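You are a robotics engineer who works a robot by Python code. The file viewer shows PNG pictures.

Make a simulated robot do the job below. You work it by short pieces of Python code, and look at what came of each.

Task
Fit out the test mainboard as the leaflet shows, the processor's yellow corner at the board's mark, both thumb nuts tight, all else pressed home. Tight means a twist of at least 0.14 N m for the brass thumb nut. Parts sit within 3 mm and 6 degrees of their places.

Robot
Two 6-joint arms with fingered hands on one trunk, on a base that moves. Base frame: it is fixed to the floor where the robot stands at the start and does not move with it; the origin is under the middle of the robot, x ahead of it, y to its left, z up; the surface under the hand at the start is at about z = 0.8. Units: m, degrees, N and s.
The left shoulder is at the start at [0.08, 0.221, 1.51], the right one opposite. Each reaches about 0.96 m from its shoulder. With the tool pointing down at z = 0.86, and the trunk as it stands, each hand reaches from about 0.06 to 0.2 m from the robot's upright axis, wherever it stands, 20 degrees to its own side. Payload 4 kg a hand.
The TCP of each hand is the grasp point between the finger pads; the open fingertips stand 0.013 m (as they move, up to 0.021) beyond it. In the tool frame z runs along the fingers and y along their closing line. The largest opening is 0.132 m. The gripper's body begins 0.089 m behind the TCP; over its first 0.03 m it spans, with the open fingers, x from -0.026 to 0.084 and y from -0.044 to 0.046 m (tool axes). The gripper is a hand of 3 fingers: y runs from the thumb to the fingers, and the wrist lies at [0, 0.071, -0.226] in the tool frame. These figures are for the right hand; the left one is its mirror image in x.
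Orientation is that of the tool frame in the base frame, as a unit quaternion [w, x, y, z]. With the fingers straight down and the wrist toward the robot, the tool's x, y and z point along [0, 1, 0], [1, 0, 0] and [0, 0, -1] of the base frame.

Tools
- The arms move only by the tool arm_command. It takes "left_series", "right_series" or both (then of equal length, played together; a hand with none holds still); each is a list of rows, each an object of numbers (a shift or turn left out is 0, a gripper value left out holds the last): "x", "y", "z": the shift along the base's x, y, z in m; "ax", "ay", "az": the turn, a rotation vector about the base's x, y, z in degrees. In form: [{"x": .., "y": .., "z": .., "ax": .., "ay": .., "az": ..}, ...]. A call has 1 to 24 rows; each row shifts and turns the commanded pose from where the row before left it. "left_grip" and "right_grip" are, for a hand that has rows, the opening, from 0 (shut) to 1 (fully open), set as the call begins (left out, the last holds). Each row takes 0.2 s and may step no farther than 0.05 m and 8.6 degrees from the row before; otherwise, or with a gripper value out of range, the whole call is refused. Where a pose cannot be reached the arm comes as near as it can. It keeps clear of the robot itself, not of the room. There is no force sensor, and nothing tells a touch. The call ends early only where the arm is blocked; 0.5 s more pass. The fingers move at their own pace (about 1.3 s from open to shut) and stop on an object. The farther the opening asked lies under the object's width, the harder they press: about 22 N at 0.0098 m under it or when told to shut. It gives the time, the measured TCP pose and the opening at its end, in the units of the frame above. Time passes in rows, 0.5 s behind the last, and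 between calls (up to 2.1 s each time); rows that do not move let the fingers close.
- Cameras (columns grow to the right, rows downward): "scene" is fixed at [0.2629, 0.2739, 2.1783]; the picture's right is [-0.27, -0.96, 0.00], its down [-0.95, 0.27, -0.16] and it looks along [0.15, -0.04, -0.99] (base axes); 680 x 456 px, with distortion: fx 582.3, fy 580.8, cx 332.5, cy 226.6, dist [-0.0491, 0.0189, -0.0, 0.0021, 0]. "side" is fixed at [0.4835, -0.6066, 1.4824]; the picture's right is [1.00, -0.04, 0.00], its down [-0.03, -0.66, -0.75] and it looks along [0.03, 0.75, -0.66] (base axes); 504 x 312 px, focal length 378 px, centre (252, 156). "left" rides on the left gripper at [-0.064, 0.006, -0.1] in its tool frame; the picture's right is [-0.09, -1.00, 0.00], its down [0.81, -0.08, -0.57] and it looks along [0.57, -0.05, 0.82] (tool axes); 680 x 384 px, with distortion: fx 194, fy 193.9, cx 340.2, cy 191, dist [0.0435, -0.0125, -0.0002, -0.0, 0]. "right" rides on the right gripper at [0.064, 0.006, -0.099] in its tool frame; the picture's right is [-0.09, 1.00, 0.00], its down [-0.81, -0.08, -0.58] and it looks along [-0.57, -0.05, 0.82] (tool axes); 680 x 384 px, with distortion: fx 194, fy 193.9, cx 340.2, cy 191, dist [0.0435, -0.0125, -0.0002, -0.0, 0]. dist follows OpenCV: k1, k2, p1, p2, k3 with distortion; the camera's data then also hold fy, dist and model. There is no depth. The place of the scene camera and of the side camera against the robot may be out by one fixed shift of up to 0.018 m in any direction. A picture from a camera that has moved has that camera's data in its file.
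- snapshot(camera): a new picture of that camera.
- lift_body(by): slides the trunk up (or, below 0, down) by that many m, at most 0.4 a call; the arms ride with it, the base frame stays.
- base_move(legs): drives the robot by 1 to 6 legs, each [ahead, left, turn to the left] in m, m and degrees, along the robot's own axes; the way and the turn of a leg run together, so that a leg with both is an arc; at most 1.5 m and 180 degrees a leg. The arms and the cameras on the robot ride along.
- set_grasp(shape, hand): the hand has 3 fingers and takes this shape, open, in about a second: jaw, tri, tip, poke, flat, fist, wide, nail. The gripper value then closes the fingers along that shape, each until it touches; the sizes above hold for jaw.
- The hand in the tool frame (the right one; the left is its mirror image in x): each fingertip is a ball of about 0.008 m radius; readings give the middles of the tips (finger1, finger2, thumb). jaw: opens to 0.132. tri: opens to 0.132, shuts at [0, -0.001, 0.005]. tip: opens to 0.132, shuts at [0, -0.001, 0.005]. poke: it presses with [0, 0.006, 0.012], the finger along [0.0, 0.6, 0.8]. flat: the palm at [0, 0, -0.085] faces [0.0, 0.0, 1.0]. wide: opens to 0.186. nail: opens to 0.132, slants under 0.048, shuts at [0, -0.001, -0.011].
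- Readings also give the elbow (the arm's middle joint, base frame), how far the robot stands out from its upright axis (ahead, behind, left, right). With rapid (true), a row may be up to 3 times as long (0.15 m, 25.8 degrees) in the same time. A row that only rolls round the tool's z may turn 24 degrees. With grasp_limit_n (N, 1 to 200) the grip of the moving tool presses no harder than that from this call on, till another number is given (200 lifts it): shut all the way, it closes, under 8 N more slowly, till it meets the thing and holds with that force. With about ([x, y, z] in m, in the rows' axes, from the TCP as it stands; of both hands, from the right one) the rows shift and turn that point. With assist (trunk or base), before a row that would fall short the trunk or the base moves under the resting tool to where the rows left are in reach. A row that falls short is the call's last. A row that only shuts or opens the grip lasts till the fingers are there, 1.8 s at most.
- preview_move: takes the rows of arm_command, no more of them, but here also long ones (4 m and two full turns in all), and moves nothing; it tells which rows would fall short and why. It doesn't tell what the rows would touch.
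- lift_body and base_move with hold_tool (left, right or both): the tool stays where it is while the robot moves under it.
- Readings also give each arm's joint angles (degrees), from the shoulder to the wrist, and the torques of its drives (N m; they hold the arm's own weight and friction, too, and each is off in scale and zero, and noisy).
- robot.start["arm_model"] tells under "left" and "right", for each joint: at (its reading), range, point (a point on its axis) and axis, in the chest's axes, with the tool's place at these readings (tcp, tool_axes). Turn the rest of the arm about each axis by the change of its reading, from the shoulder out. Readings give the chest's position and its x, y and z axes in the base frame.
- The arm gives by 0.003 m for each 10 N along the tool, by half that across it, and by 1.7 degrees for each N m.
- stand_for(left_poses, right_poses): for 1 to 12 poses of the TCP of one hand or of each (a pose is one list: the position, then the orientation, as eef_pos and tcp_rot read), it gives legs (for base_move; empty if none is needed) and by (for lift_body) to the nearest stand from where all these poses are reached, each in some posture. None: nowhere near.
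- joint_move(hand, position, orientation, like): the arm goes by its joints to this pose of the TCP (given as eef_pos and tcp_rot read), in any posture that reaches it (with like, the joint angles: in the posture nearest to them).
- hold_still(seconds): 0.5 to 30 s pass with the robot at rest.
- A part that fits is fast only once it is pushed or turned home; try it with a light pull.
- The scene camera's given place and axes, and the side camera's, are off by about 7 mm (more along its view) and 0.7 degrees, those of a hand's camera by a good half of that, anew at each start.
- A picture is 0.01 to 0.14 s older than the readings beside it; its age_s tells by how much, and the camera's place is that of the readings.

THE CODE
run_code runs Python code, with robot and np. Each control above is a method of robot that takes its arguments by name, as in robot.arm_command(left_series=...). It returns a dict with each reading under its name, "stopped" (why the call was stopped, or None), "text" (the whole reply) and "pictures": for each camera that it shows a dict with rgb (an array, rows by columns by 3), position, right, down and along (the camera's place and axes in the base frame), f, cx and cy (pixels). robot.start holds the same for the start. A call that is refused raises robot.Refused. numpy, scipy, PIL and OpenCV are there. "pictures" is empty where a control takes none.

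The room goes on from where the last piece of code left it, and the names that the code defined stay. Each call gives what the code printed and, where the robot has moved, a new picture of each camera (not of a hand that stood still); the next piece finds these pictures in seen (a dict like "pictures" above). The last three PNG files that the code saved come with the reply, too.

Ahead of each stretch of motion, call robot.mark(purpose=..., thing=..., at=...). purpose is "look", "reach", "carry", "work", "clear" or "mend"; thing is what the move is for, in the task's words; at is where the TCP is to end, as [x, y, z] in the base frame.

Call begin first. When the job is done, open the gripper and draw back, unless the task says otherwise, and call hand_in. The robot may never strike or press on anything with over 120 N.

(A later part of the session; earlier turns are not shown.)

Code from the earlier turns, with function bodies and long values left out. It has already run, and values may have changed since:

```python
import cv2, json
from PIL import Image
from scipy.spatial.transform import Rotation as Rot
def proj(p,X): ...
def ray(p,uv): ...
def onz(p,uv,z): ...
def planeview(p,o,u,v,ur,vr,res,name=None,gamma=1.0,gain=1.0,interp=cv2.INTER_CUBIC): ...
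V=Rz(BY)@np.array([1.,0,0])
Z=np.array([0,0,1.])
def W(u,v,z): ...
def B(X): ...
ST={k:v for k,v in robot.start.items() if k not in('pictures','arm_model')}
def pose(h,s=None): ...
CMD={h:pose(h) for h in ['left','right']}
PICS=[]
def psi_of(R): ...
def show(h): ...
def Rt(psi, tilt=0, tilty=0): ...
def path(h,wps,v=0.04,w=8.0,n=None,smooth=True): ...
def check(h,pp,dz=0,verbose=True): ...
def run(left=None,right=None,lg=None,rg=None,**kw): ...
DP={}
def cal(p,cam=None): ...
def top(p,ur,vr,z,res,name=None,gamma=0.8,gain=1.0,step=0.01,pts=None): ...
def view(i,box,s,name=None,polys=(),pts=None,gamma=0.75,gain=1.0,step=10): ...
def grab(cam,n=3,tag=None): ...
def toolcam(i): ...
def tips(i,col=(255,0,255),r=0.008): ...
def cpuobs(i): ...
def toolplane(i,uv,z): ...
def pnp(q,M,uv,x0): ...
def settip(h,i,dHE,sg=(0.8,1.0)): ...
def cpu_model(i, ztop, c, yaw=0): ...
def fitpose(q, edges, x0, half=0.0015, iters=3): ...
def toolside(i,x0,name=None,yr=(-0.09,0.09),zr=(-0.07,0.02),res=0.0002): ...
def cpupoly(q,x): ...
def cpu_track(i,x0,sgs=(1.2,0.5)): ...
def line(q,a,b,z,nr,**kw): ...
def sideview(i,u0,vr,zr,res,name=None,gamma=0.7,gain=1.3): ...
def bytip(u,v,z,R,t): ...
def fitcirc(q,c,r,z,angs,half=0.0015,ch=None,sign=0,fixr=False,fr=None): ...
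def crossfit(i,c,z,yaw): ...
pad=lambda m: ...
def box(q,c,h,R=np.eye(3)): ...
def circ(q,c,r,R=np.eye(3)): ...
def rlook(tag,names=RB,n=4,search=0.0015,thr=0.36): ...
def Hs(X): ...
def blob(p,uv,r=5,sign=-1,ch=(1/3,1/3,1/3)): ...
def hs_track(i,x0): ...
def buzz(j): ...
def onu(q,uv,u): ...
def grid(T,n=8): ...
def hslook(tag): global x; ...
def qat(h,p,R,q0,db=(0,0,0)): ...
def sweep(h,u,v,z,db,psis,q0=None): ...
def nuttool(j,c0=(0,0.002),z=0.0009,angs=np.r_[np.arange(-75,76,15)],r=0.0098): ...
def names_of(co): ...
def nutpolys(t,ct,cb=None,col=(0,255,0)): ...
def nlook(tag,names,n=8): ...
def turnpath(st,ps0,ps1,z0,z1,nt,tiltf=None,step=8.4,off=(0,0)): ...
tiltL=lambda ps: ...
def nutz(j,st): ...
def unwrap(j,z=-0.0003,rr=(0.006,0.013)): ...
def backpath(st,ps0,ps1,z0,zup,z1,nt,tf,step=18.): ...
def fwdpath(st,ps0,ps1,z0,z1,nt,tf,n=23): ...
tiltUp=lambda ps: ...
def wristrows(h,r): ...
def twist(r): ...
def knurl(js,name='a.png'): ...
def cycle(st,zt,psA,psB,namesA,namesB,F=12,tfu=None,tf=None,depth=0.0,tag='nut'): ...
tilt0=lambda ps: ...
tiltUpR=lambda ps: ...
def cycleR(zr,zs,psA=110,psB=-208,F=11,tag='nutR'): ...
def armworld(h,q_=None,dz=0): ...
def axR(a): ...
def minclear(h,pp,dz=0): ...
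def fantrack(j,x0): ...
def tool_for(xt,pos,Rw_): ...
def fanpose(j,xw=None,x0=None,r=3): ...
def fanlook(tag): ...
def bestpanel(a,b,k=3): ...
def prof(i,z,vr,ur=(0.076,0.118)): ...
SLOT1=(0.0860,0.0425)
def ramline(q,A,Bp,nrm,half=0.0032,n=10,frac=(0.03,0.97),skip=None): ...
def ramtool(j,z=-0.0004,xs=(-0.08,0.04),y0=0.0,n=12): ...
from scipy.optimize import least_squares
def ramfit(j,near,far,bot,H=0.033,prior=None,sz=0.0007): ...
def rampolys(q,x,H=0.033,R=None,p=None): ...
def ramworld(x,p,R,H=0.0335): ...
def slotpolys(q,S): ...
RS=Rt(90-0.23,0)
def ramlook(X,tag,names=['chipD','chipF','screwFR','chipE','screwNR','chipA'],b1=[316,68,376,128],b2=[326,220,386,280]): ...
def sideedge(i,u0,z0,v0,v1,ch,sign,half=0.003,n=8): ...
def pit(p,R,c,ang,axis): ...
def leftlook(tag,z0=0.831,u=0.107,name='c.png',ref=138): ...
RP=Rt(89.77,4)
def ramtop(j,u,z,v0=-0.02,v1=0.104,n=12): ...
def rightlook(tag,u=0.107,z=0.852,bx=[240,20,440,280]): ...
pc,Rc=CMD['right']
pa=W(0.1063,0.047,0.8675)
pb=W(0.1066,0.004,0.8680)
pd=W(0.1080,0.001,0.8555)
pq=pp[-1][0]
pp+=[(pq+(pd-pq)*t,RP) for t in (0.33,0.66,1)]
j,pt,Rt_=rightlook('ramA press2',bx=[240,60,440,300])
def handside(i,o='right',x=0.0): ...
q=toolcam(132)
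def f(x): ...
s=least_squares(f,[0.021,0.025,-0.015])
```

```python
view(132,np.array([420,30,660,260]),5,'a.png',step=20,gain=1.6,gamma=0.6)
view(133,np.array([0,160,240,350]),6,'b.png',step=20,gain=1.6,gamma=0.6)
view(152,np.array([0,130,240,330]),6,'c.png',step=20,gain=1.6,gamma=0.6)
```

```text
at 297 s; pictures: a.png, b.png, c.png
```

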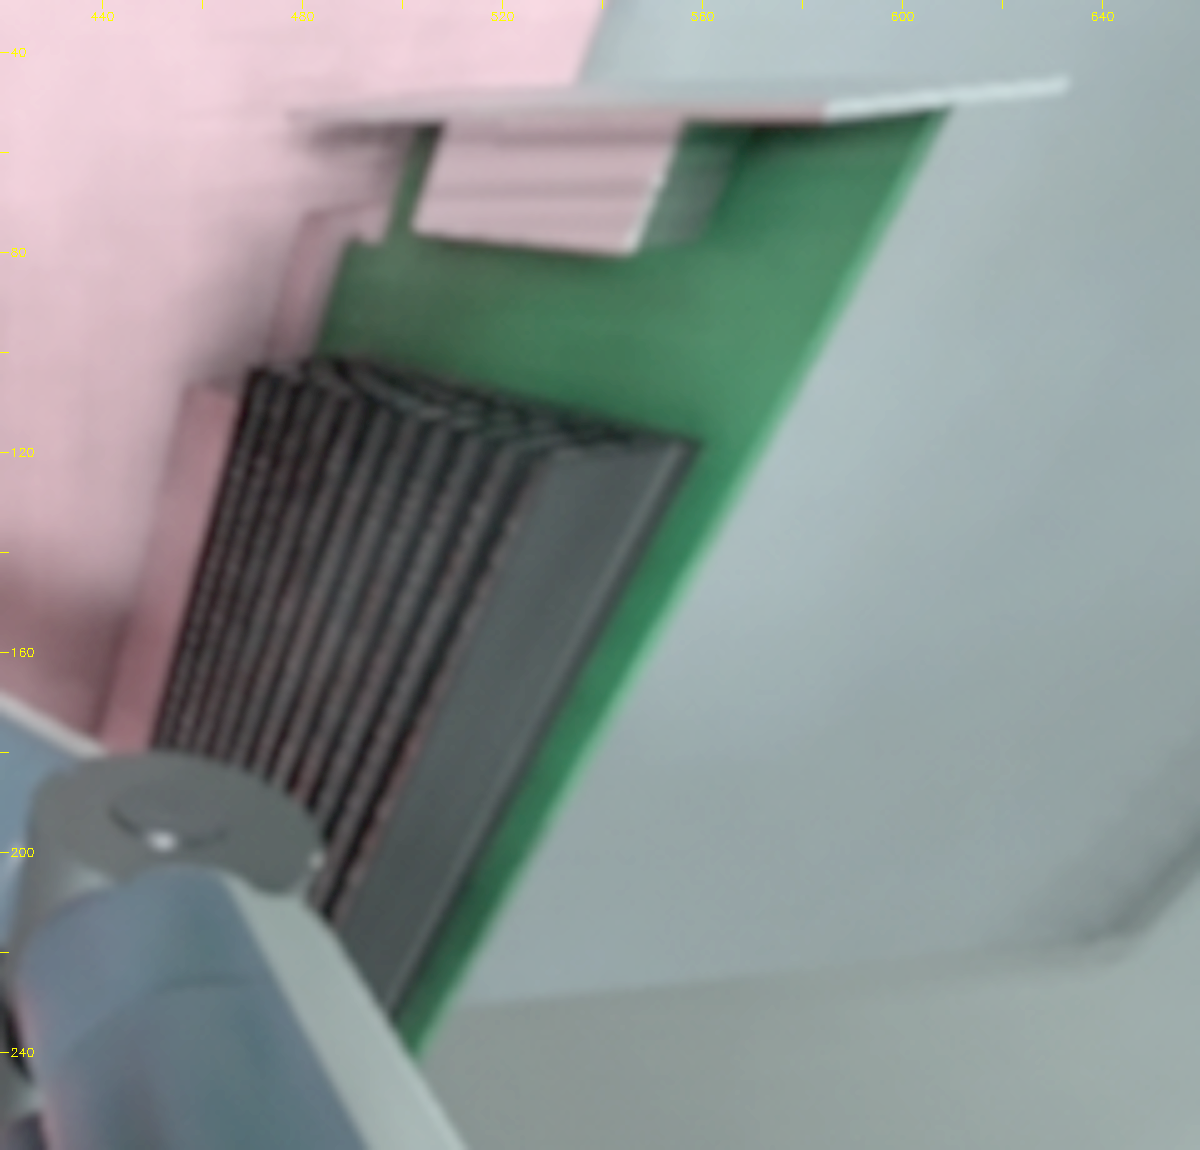

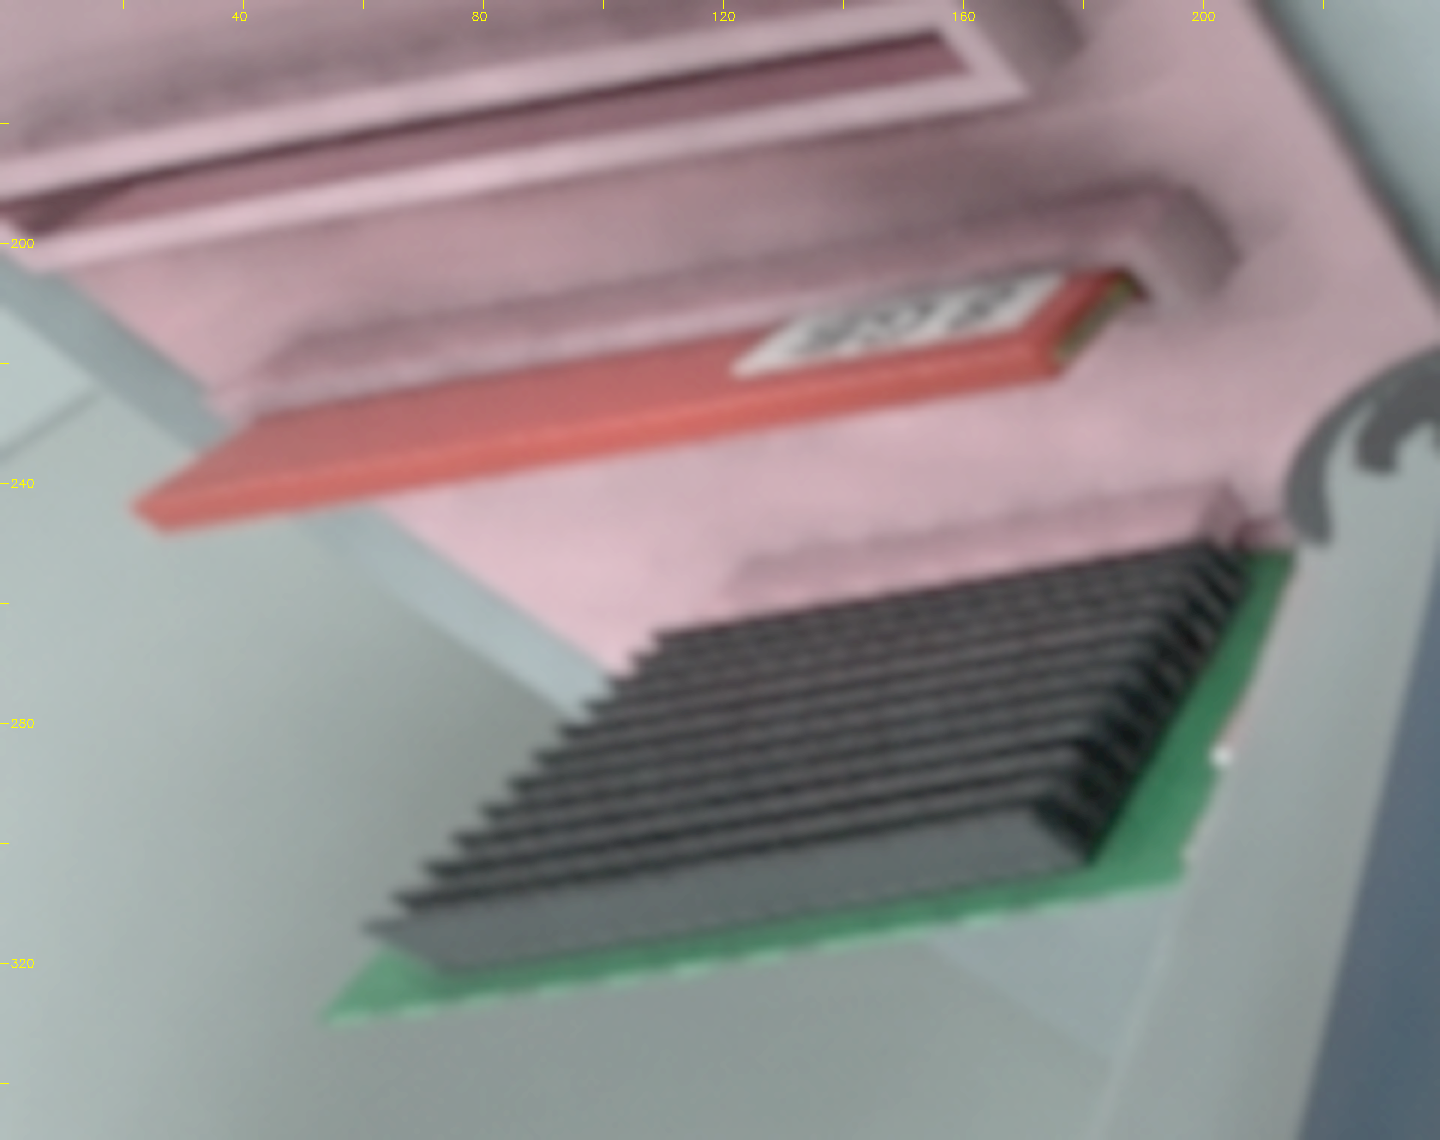

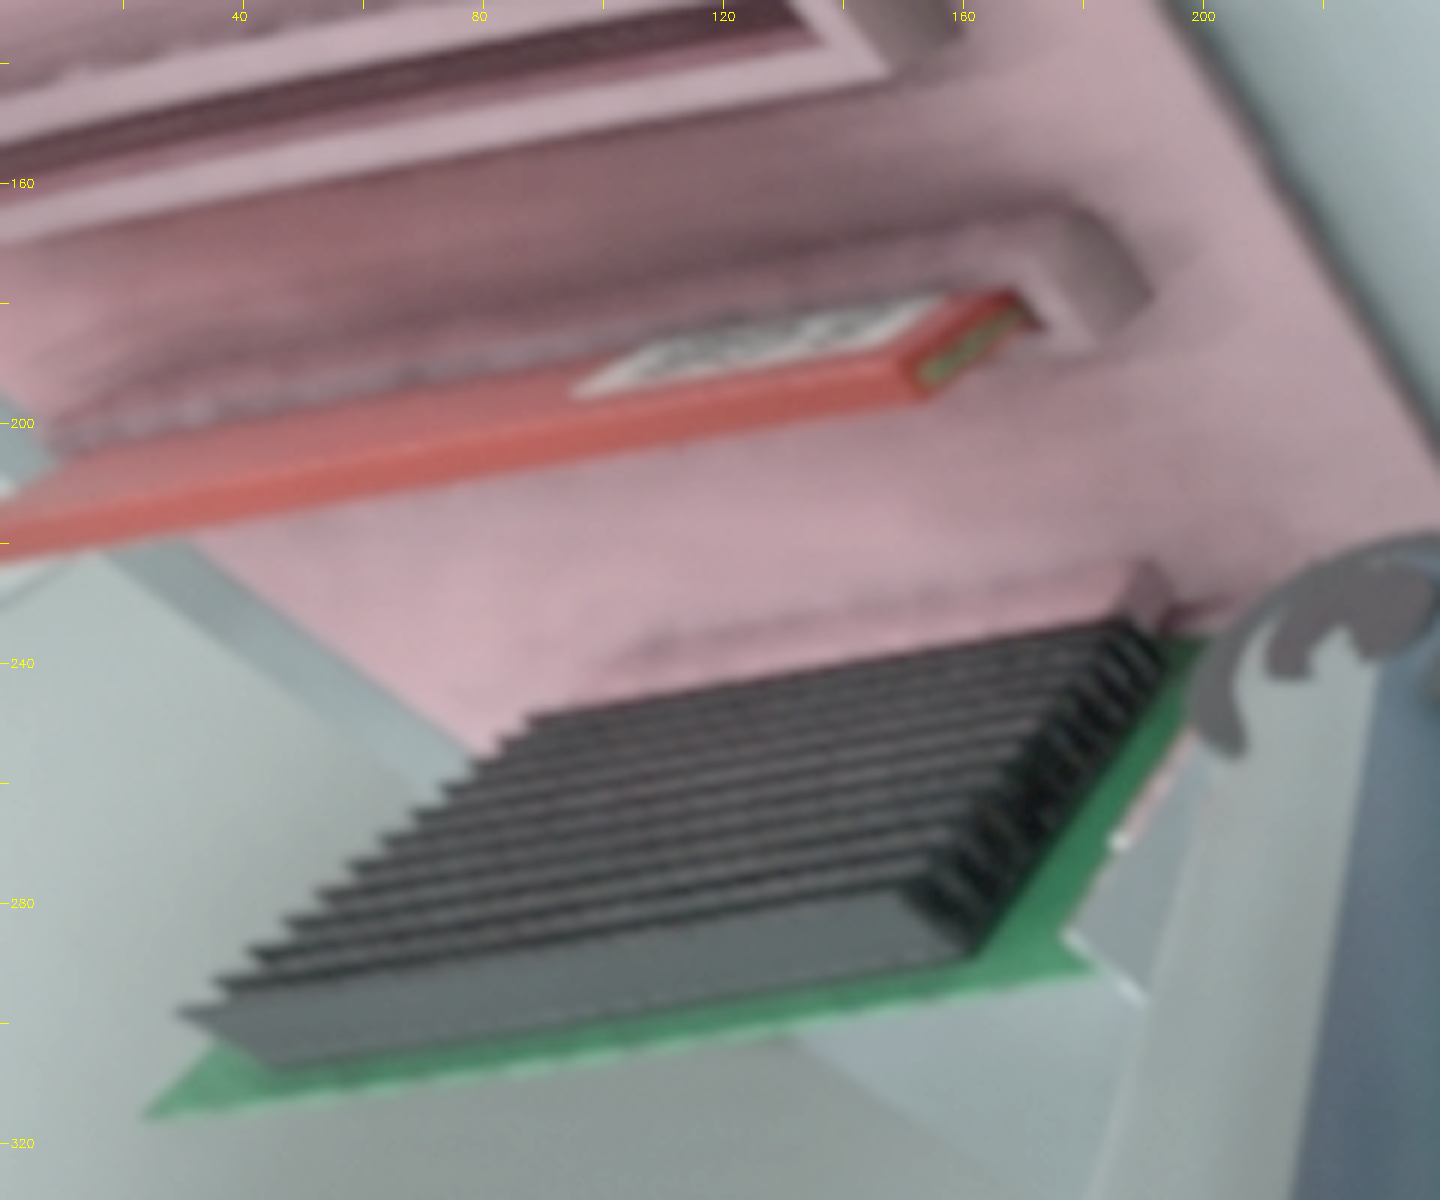

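```python
def tri2(obs):
    qs=[cal(i) for i in obs]; uv=np.array(list(obs.values()),float)
    f=lambda X: (np.array([proj(q,X) for q in qs])-uv).ravel()
    s=least_squares(f,W(0.3,0.1,0.85)); return np.round(B(s.x)*1e3,1),np.round(s.fun,1)
PT={'fin top near left':{132:(529,120),133:(171,294.5),152:(148.5,279)},
'fin top back left':{132:(559.5,118),133:(181.5,303.5),152:(162,288.5)},
'fin bot near left':{132:(469.5,103.5),133:(200,249.5),152:(186,232.5)},
'pcb top left':{132:(609.5,51.5),133:(197,306),152:(182,291)},
'bracket top near':{132:(584.5,52),152:(177,285)},
'bracket top far':{132:(633.5,46.5),152:(190,296.5)},
'port top right near':{132:(545.5,79.5),133:(203,285.5),152:(186,269.5)},
'fin top near right':{133:(59.5,314),152:(28.5,298)},
'pcb top right':{133:(53,329.5),152:(23,315.5)},
'ramB left':{132:(401,88),133:(174.5,219.5),152:(151,192.5)}}
for k,o in PT.items(): print(k,*tri2(o))
for i,uv,z in [(133,(59.5,314),0.879),(152,(28.5,298),0.879),(133,(53,329.5),0.884),(152,(23,315.5),0.884),(133,(24,246.3),0.8355),(133,(174.5,219.5),0.8355),(132,(401,88),0.8355)]:
    print(i,np.round(B(onz(cal(i),np.array(uv),z))*1e3,1))
```

```text
fin top near left [259.5 108.3 870.6] [ 0.2  0.1  0.5  0.3 -0.5 -0.8]
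fin top back left [259.9 124.2 869.9] [ 0.1  0.1  0.6 -0.5 -0.5  0.2]
fin bot near left [260.9 109.6 822.9] [ 0.6  0.1  0.3 -0.3 -0.6 -0.6]
pcb top left [208.2  99.  900.7] [ 49.9 -88.2  14.6  15.3   6.4  14.2]
bracket top near [232.5 107.3 879.8] [ 0.2  0.1 -0.2 -0.6]
bracket top far [231.1 124.2 881.2] [-0.7 -0.3  0.5  1.8]
port top right near [244.  118.1 859.4] [ 0.2  0.   0.1 -0.3 -0.2 -0.1]
fin top near right [369.  121.5 866.1] [ 0.3 -0.6 -0.3  0.6]
pcb top right [385.  137.4 871.1] [ 0.2 -0.6 -0.2  0.5]
ramB left [245.5  54.2 839. ] [ 0.2 -0.  -0.   0.1 -0.  -0.3]
133 [337.3 101.4 879. ]
152 [334.8 103.3 879. ]
133 [349.5 114.  884. ]
152 [346.8 116.1 884. ]
133 [382.1  65.2 835.5]
133 [249.1  56.8 835.5]
132 [246.   55.4 835.5]
at 297 s; pictures: none, as the robot has not moved
```

```python
def toolx(i,uv,x):
    q=toolcam(i); r=ray(q,np.array(uv,float)); return np.round((q['position']+r*((x-q['position'][0])/r[0]))*1e3,1)
for x in (0.018,0.020,0.022): print(x,toolx(132,(453,193),x),toolx(132,(485,200),x),toolx(127,(472,193),x))
# second stick: fit centre line from several views
def fitstick(ids,A,Bp,zs):
    for z in zs:
        out=[]
        for i in ids:
            a=W(*A,z); b=W(*Bp,z); d=(b-a)/np.linalg.norm(b-a); n=np.cross(Z,d)
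            e1,e2=ramline(cal(i),a,b,n,n=6,frac=(0.03,0.3) if i in (127,130,132) else (0.05,0.6))
            out.append((i,np.round([B(x)[1]*1e3 for x in e1],1)))
        print(z,out)
fitstick([127,132,133,136,156],(0.247,0.0555),(0.379,0.0625),[0.835,0.837,0.839])
ims=[top(i,(0.235,0.39),(0.04,0.08),0.837,0.00012,None) for i in [127,132,133,136,156]]
Image.fromarray(np.vstack(ims)).save('a.png')
```

```text
0.018 [ 18.   40.6 -37.6] [ 18.   48.5 -42.8] [ 18.   46.7 -38.4]
0.02 [ 20.   39.  -40.1] [ 20.   46.6 -45.1] [ 20.   44.8 -40.9]
0.022 [ 22.   37.3 -42.7] [ 22.   44.6 -47.4] [ 22.   42.9 -43.5]
0.835 [(127, array([60.4, 60.8, 61.1, 61.6, 60.4, 60.8])), (132, array([59.3, 59.8, 60.2, 60.5, 60.8, 61.2])), (133, array([60.2, 61. , 61.8, 62.6, 63.5, 64.3])), (136, array([60.3, 61.2, 61.9, 62.8, 63.5, 64.3])), (156, array([60.4, 61.2, 62.1, 62.8, 63.6, 64.4]))]
0.837 [(127, array([59.6, 60. , 60.4, 60.9, 60.4, 60.8])), (132, array([58.6, 59. , 59.5, 59.8, 60.1, 60.5])), (133, array([59.3, 60.2, 61.1, 61.9, 62.7, 63.5])), (136, array([59.3, 60.2, 61. , 61.9, 62.7, 63.5])), (156, array([59.4, 60.4, 61.2, 62. , 62.8, 63.7]))]
0.839 [(127, array([58.6, 59.1, 59.4, 60.1, 60.4, 60.8])), (132, array([57.9, 58.3, 58.7, 59.1, 59.4, 59.7])), (133, array([58.1, 59. , 59.9, 60.7, 61.5, 62.3])), (136, array([58.1, 58.9, 59.7, 60.6, 61.4, 62.2])), (156, array([58.2, 59. , 59.9, 60.7, 61.5, 62.3]))]
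at 297 s; pictures: a.png
```

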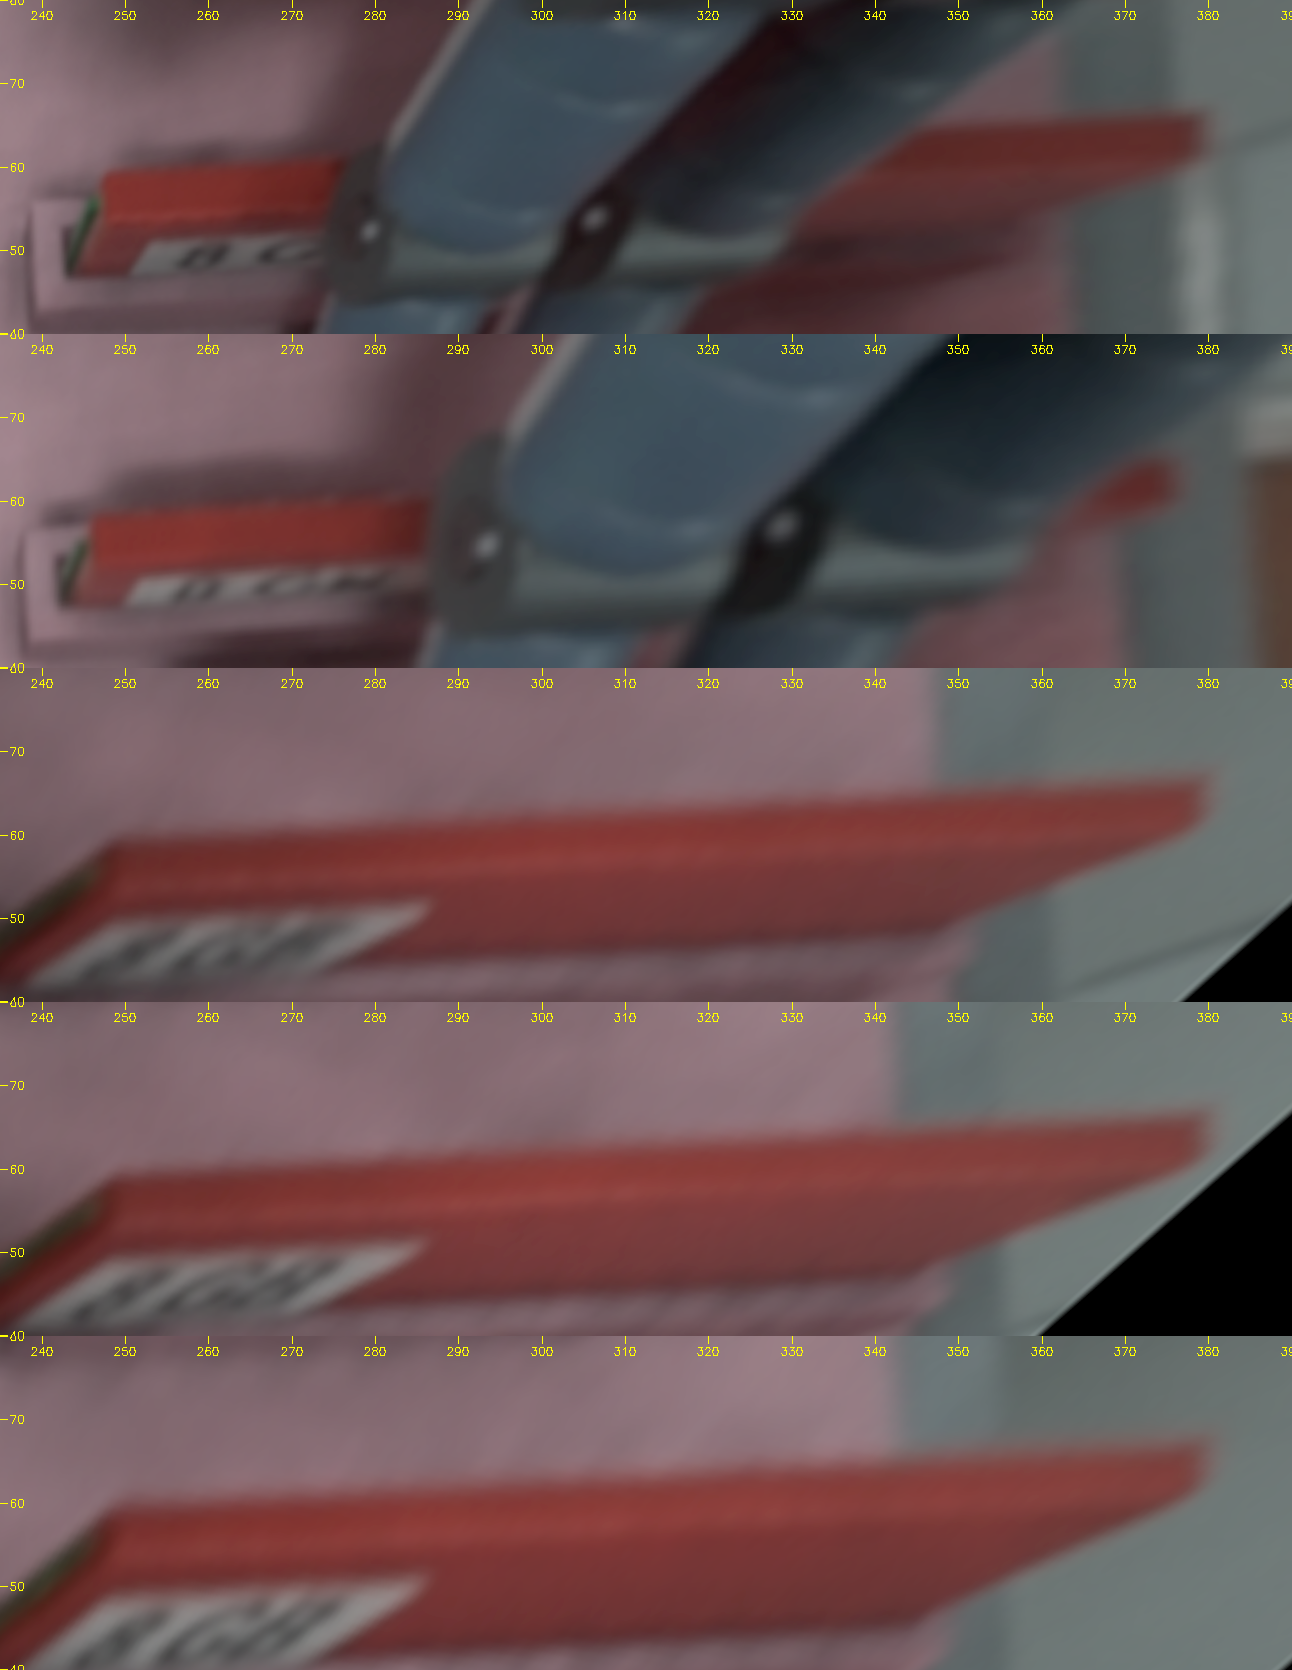

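```python
pc,Rc=CMD['right']
RG=Rt(3.07,4)
pg=W(0.3068,0.0585,0.8384)
robot.mark(purpose='clear',thing='memory stick',at=list(W(0.107,0.001,0.874)))
pp=path('right',[(W(0.1068,0.001,0.874),RP)],n=2,smooth=False)
r=run(right=pp)
robot.mark(purpose='reach',thing='second memory stick',at=list(pg))
wps=[(W(0.125,0.006,0.884),Rt(80,5)),(W(0.230,0.036,0.884),Rt(30,7)),(W(0.295,0.054,0.868),Rt(6,6)),(pg+Z*0.016,RG),(pg,RG)]
pp=path('right',wps,v=[0.03,0.035,0.03,0.015,0.008],w=8.2)
if check('right',pp):
    r=run(right=pp,rg=0.10); show('right')
    j=grab('right',n=6,tag='at ramB'); ramtool(j,z=0.0014,xs=(-0.066,0.054))
    view(j,np.array([220,30,520,300]),4,'a.png',step=20)
    jl=leftlook('ramA done',0.827,name='b.png'); print(j)
```

```text
right n 15 ok min [ -31.   -6.   64.  -29. -112.  -56.] max [  10.    7.   88.   -8. -102.  -13.] end [  10.    7.   64.   -8. -107.  -13.] e 0.0000
right t 301.7 uvz [0.3058 0.0583 0.837 ] psi 3.0 zax [0.0013 0.0684] w 0.0117 
   meas-cmd mm [-1.  -0.2 -1.4] rot [-0.3  -0.03 -0.06] q [10.2, 7.3, 0.0, 64.5, -8.2, -107.0, -13.0] tq [1.69, 14.71, 1.92, 6.12, -0.17, -0.74, -0.15] 
   tips [[0.0118, 0.0147, 0.0057], [-0.0121, 0.015, 0.0051], [-0.0004, -0.0152, 0.0044]] chest [0.2079, -0.0076, 1.5779]
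158 ram in tool: y0 0.26 yaw -0.29 w [6.4 6.  5.9 6.  6.  6.3 6.4 6.5 6.2 6.3 6.4 6.3] res [-0.  -0.   0.1  0.1  0.  -0.1 -0.1 -0.   0.   0.   0.   0. ]
159 drift v -0.05 z -0.36 spreader bottom near 826.65 mid 826.60 far 826.60 [826.63 826.66 826.78 826.71 826.69 826.76 826.78 826.88]
158
at 302 s; pictures: scene, right, side, a.png, b.png
```

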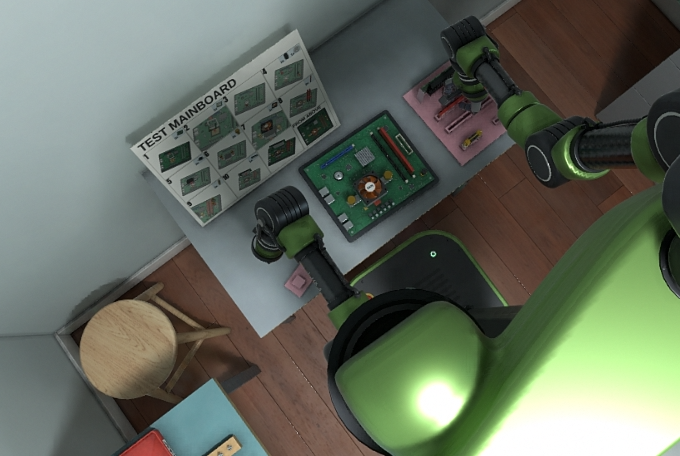

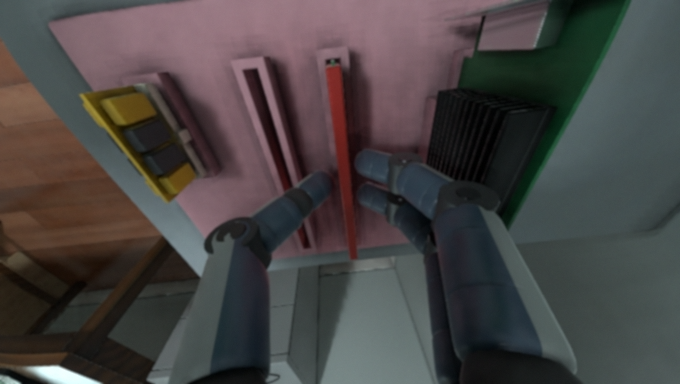

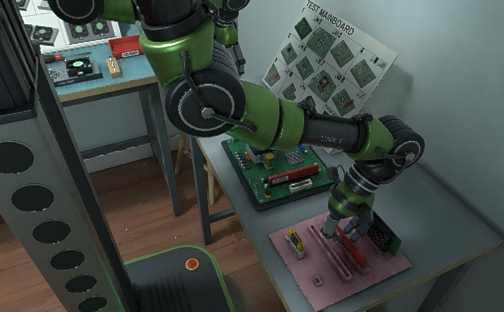

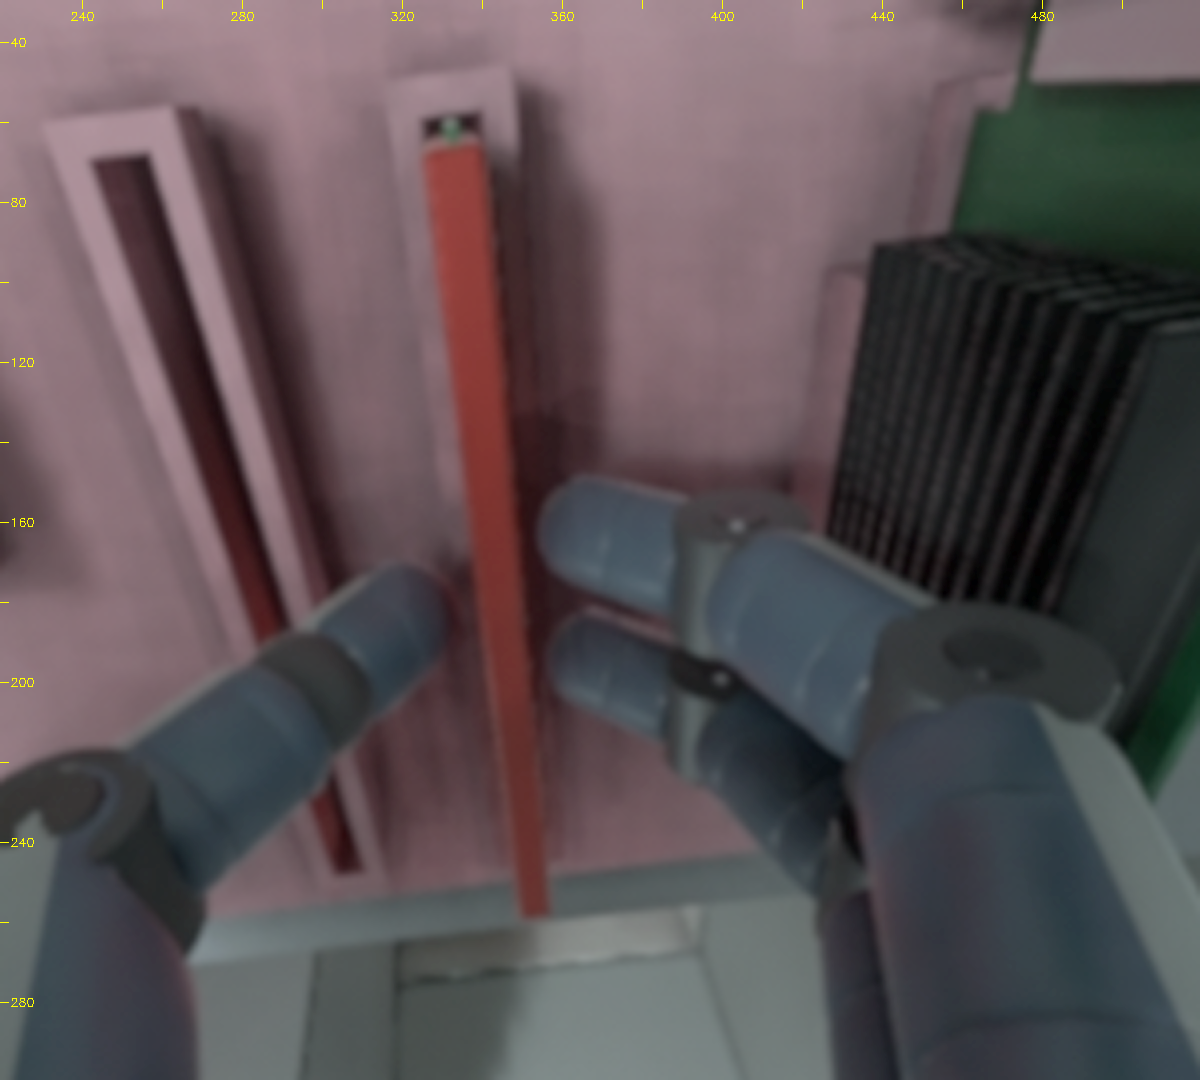

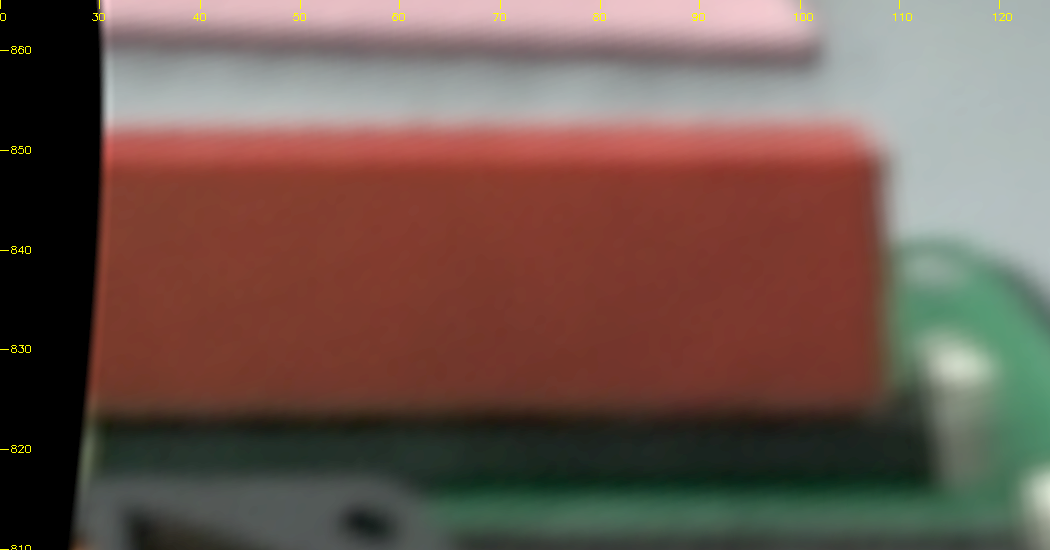

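```python
def endrow(j,x,y0,y1,sign):
    im=PICS[j]['rgb'].astype(np.float32); red=im[...,0]-0.5*(im[...,1]+im[...,2])
    ys=np.arange(y0,y1,0.05); xs=x+(ys-ys.mean())*0.1
    v=np.mean([cv2.remap(red,(xs+d)[None].astype(np.float32),ys[None].astype(np.float32),cv2.INTER_CUBIC)[0] for d in (-1,0,1)],0)
    g=np.gradient(cv2.GaussianBlur(v[None],(0,0),10)[0])*sign; return ys[np.argmax(g)]
def stickz(j,near,far,L=0.132):
    q=toolcam(j); f=lambda x:(proj(q,np.array([[x[0]+L/2,x[1],x[2]],[x[0]-L/2,x[1],x[2]]]))-np.array([near,far])).ravel()
    s=least_squares(f,[0,0,0]); return np.round(s.x*1e3,2)
for j,xn,yn,xf,yf in [(127,336,109,353,273),(130,336.7,109,353.7,273),(132,336.7,109,353.7,273),(136,336.7,109,353.7,273),(158,333,67,353.2,258.6)]:
    a=endrow(j,xn+3,yn-4,yn+4,1)+0.3; b=endrow(j,xf,yf-5,yf+5,-1); print(j,round(a,2),round(b,2),stickz(j,(xn,a),(xf,b)))
a=view(158,np.array([316,48,352,84]),20,None,step=5,gain=1.3)
b=view(158,np.array([336,235,372,271]),20,None,step=5,gain=1.3)
Image.fromarray(np.hstack([a,b])).save('a.png')
```

```text
127 108.3 273.1 [-22.25  -0.43  -0.68]
130 109.0 273.35 [-22.56  -0.08  -0.76]
132 109.15 272.85 [-22.75  -0.09  -0.19]
136 108.65 274.05 [-22.24  -0.05  -1.59]
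158 66.1 259.0 [-6.3   0.26  1.53]
at 302 s; pictures: a.png
```

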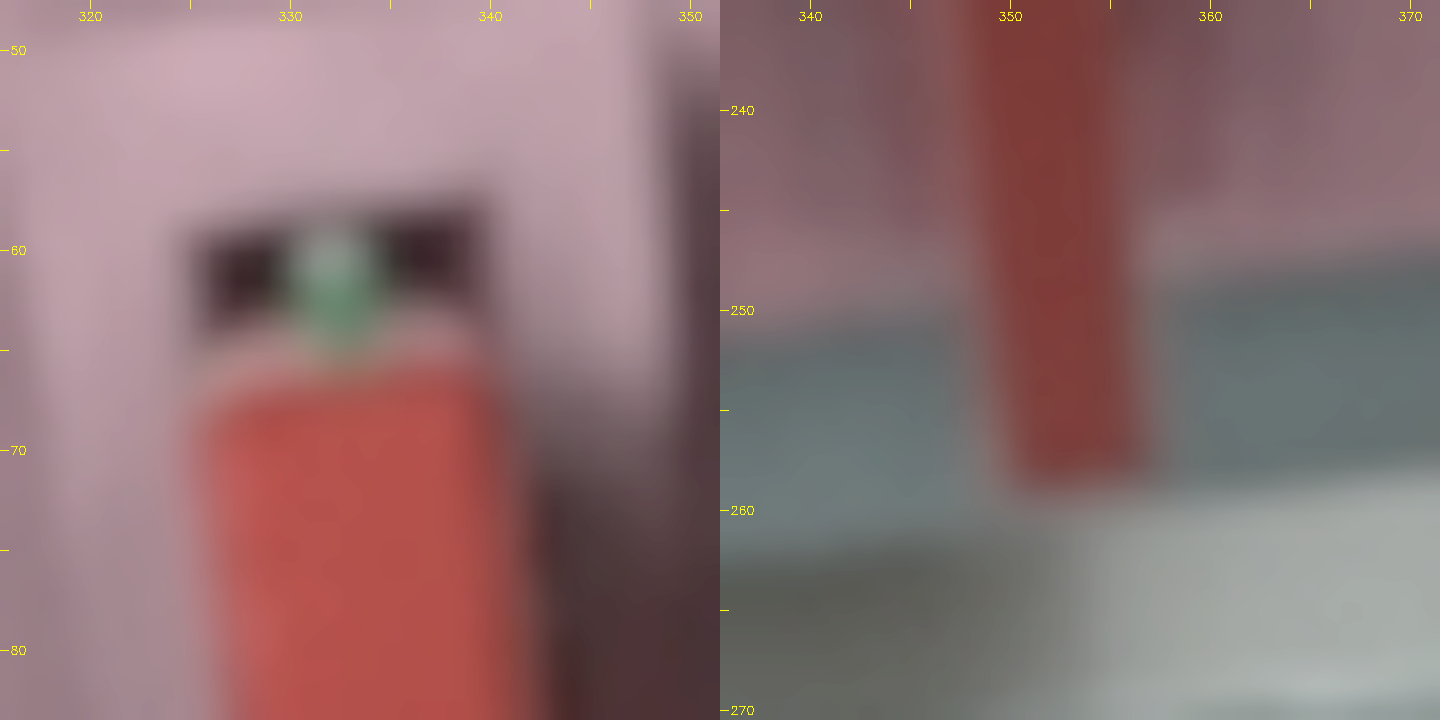

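```python
pc,Rc=CMD['right']
p1,R1=pit(pc+V*0.0004,Rc,pc,0.2,Z)
r=run(right=[(p1,R1),(p1,R1)],rg=0.0,grasp_limit_n=18); show('right')
j=grab('right',n=4,tag='ramB gripped'); ramtool(j,z=0.0014,xs=(-0.066,0.054))
robot.mark(purpose='carry',thing='second memory stick',at=list(W(0.086,0.0362,0.858)))
pp=path('right',[(p1+Z*0.014,R1),(p1+Z*0.028,R1)],v=[0.006,0.011])
if ST['right_width']>0.001 and check('right',pp):
    r=run(right=pp); show('right')
    j=grab('right',n=8,tag='ramB lifted'); ramtool(j,z=0.0014,xs=(-0.066,0.054))
    a=endrow(j,336,62,70,1)+0.3; b=endrow(j,353.2,253,265,-1); print(j,a,b,stickz(j,(333,a),(353.2,b)))
    a=view(j,np.array([316,48,352,84]),20,None,step=5,gain=1.3)
    b=view(j,np.array([336,235,372,271]),20,None,step=5,gain=1.3)
    Image.fromarray(np.hstack([a,b])).save('a.png')
```

```text
right t 303.2 uvz [0.3056 0.0582 0.8369] psi 2.9 zax [-0.0002  0.0671] w 0.0038 
   meas-cmd mm [-1.2 -0.7 -1.5] rot [-0.23  0.07 -0.35] q [10.2, 7.1, 0.0, 64.7, -8.2, -106.9, -13.0] tq [1.3, 11.04, 2.07, 6.22, -0.12, -1.8, -0.28] 
   tips [[0.0118, 0.0089, 0.005], [-0.0122, 0.0084, 0.0054], [0.0002, -0.0081, 0.0029]] chest [0.2083, -0.0075, 1.5778]
160 ram in tool: y0 0.63 yaw -0.23 w [6.4 6.1 6.1 6.1 6.2 6.7 6.6 6.6 6.6 6.4 6.5 6.4] res [-0.  -0.  -0.1  0.1  0.1 -0.   0.  -0.1  0.  -0.  -0.  -0. ]
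right n 5 ok min [  10.    5.   66.   -9. -113.  -14.] max [  10.    7.   72.   -8. -108.  -14.] end [  10.    5.   72.   -9. -113.  -14.] e 0.0000
right t 304.8 uvz [0.3069 0.0577 0.8654] psi 2.9 zax [-0.0018  0.0659] w 0.0039 
   meas-cmd mm [ 0.1 -1.2 -1. ] rot [-0.17  0.17 -0.34] q [10.2, 5.2, 0.0, 72.2, -8.5, -112.4, -13.8] tq [2.01, 12.81, 2.15, 7.1, -0.21, -1.01, -0.34] 
   tips [[0.0118, 0.0089, 0.005], [-0.0122, 0.0084, 0.0054], [0.0002, -0.0081, 0.0029]] chest [0.2078, -0.0076, 1.5778]
161 ram in tool: y0 0.65 yaw -0.16 w [6.5 6.5 6.6 6.1 6.  6.9 6.5 6.6 6.3 6.1 6.2 6.4] res [-0.  -0.  -0.   0.1  0.1 -0.1  0.  -0.   0.1  0.   0.  -0.1]
161 66.29999999999977 261.0000000000018 [-6.29  0.28 -0.32]
at 305 s; pictures: scene, right, side, a.png
```

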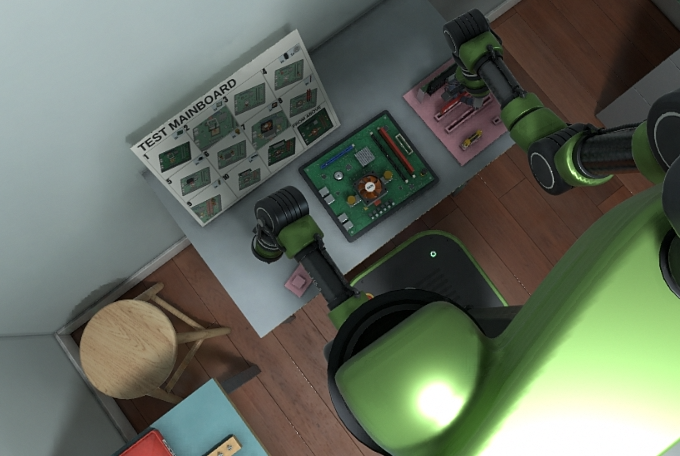

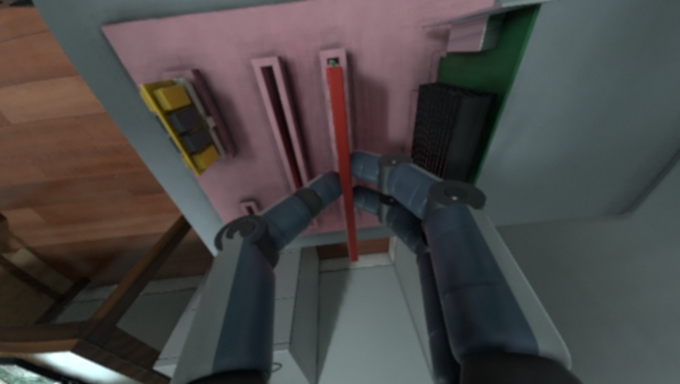

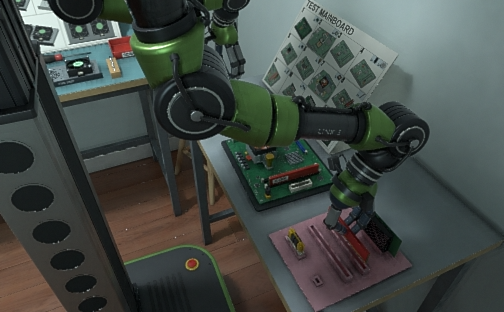

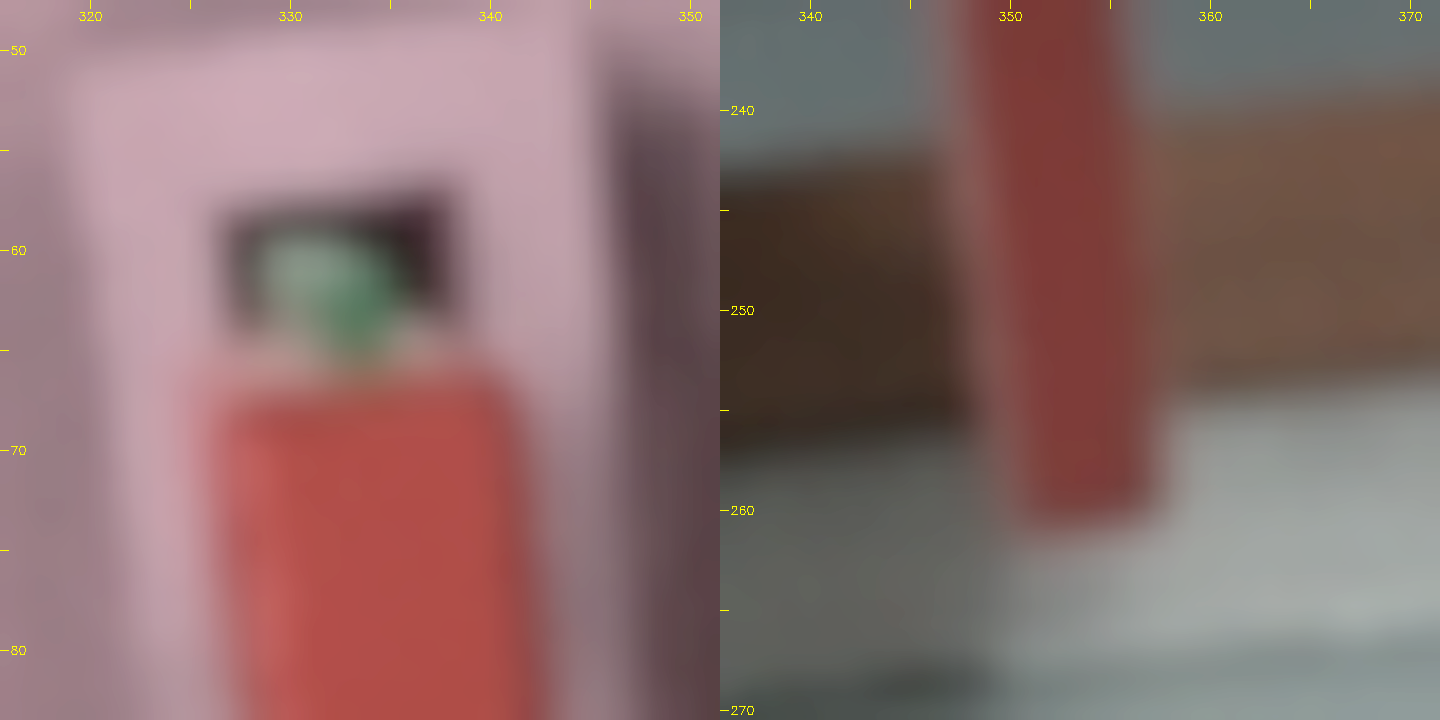

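```python
HR=0.0323
def ramfit2(j,near,far,bot,z0,pitch0=0,sz=0.0005):
    q=toolcam(j)
    M=np.array([[0.066,0,0],[-0.066,0,0],[0.0675,0,HR]]); uv=np.array([near,far,bot],float)
    def f(x):
        P=M@Rot.from_rotvec(x[3:]).as_matrix().T+x[:3]
        e=(proj(q,P)-uv)/np.array([[0.25,0.3],[0.25,0.3],[0.25,0.7]])
        return np.r_[e.ravel(),(x[2]-z0)/sz,(x[4]-pitch0)/np.radians(1.5)]
    s=least_squares(f,np.r_[0,0,z0,0.07,0,0]); print('ram in tool mm',np.round(s.x[:3]*1e3,2),'deg',np.round(np.degrees(s.x[3:]),2),'res',np.round(s.fun,1)); return s.x
ramfit2(136,(336.7,109.0),(353.8,274),(333.0,92.6),-0.0012)
XB=ramfit2(161,(333.6,66.5),(353.7,261),(330.3,59.8),0.0012)
a=endrow(160,336,62,70,1)+0.3; b=endrow(160,353.2,253,265,-1); print(160,a,b)
pf,Rf=tool_for(XB,W(SLOT1[0],0.0426,0.875),RS)
print(B(pf)*1e3,psi_of(Rf))
wps=[(W(0.298,0.054,0.880),Rt(5,7)),(W(0.265,0.046,0.893),Rt(18,9)),(W(0.175,0.038,0.896),Rt(48,7)),(W(0.105,0.0365,0.895),Rt(82,5)),(pf+Z*0.014,Rf),(pf,Rf)]
pp=path('right',wps,v=[0.015,0.028,0.033,0.03,0.02,0.009],w=8.2)
check('right',pp)
for p,R in pp:
    Rm=R@Rot.from_rotvec(XB[3:]).as_matrix(); c=p+R@XB[:3]
    print(np.round(B(c+Rm@[0.067,0,HR])*1e3),np.round(B(c+Rm@[-0.067,0,HR])*1e3))
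```

```text
ram in tool mm [-22.29  -0.07  -1.63] deg [4.3  0.2  0.06] res [-0.  -0.3 -0.  -0.5  0.1  1.3 -0.9  0.1]
ram in tool mm [-6.41  0.63  0.53] deg [ 4.45 -0.51 -0.15] res [-0.  -0.3 -0.1 -0.7  0.1  1.5 -1.3 -0.3]
160 66.29999999999977 260.5500000000017
[ 86.6283  36.1895 875.5324] 89.60454398623892
right n 15 ok min [ -32.   -3.   75.  -30. -113.  -59.] max [  10.    4.   87.   -9. -100.  -15.] end [ -32.    1.   79.  -30. -100.  -58.] e 0.0000
[243.  54. 839.] [377.  63. 840.]
[232.  47. 849.] [365.  64. 850.]
[214.  35. 857.] [344.  70. 858.]
[195.  25. 860.] [319.  76. 861.]
[175.  15. 861.] [291.  82. 862.]
[157.   6. 862.] [263.  88. 863.]
[139.  -3. 862.] [233.  93. 864.]
[127.  -9. 862.] [208.  98. 864.]
[118. -14. 862.] [184. 103. 864.]
[110. -18. 862.] [159. 106. 863.]
[102. -21. 862.] [134. 109. 863.]
[ 94. -23. 861.] [109. 110. 862.]
[ 86. -24. 855.] [ 86. 110. 855.]
[ 86. -24. 847.] [ 86. 110. 847.]
[ 86. -24. 843.] [ 86. 110. 843.]
at 305 s; pictures: none, as the robot has not moved
```

```python
r=run(right=pp); show('right')
def rampolys(q,x,H=0.0323,R=None,p=None):
    Rm=Rot.from_rotvec(x[3:]).as_matrix(); c=x[:3]
    if R is not None: Rm=R@Rm; c=p+R@c
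    return [(box(q,c+Rm@np.array([0,0,0.0125]),[0.066,0.0031,0.0125],Rm),(255,255,0)),(box(q,c+Rm@np.array([0,0,(H+0.001)/2]),[0.0675,0.00065,(H-0.001)/2],Rm),(0,255,255))]
j,pt,Rt_=ramlook(XB,'ramB hover',b1=[290,38,350,98],b2=[316,210,376,270])
jl=grab('left',n=8,tag='ramB hover'); DP[jl]=DP[138].copy()
for k in ['position','right','down','along']: PICS[jl][k]=np.array(PICS[138][k]).copy()
sideview(jl,0.0855,(0.02,0.125),(0.81,0.885),0.0001,'c.png',gain=1.6); print(j,jl)
```

```text
right t 308.2 uvz [0.0855 0.0345 0.8757] psi 89.6 zax [-0.0779 -0.0046] w 0.0039 
   meas-cmd mm [-1.1 -1.7  0.2] rot [ 0.09 -0.2  -0.  ] q [-32.4, 0.6, 0.0, 79.4, -29.6, -99.9, -57.2] tq [1.91, 12.37, 1.98, 6.38, -0.49, -0.49, -0.2] 
   tips [[0.0118, 0.0089, 0.005], [-0.0122, 0.0084, 0.0054], [0.0002, -0.0081, 0.0029]] chest [0.2074, -0.0071, 1.5779]
162 right chipD(1.0,0.1|0.11) chipF!(0.9,1.9|0.62) screwFR(0.5,-0.3|0.01) chipE!(-2.4,3.0|0.21) screwNR!(-2.0,-2.0|2.00) chipA(1.1,-0.3|0.08)
162 tcp [ 85.4239  34.441  876.0514] 89.51864243125488 cmd [ 86.6283  36.1895 875.5324]
near top [ 84.42 -25.14 875.3 ]
far top [ 85.19 106.85 875.79]
near bot [ 84.41 -25.7  842.99]
far bot [ 85.18 107.65 843.49]
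162 163
at 308 s; pictures: scene, right, side, a.png, b.png, c.png
```

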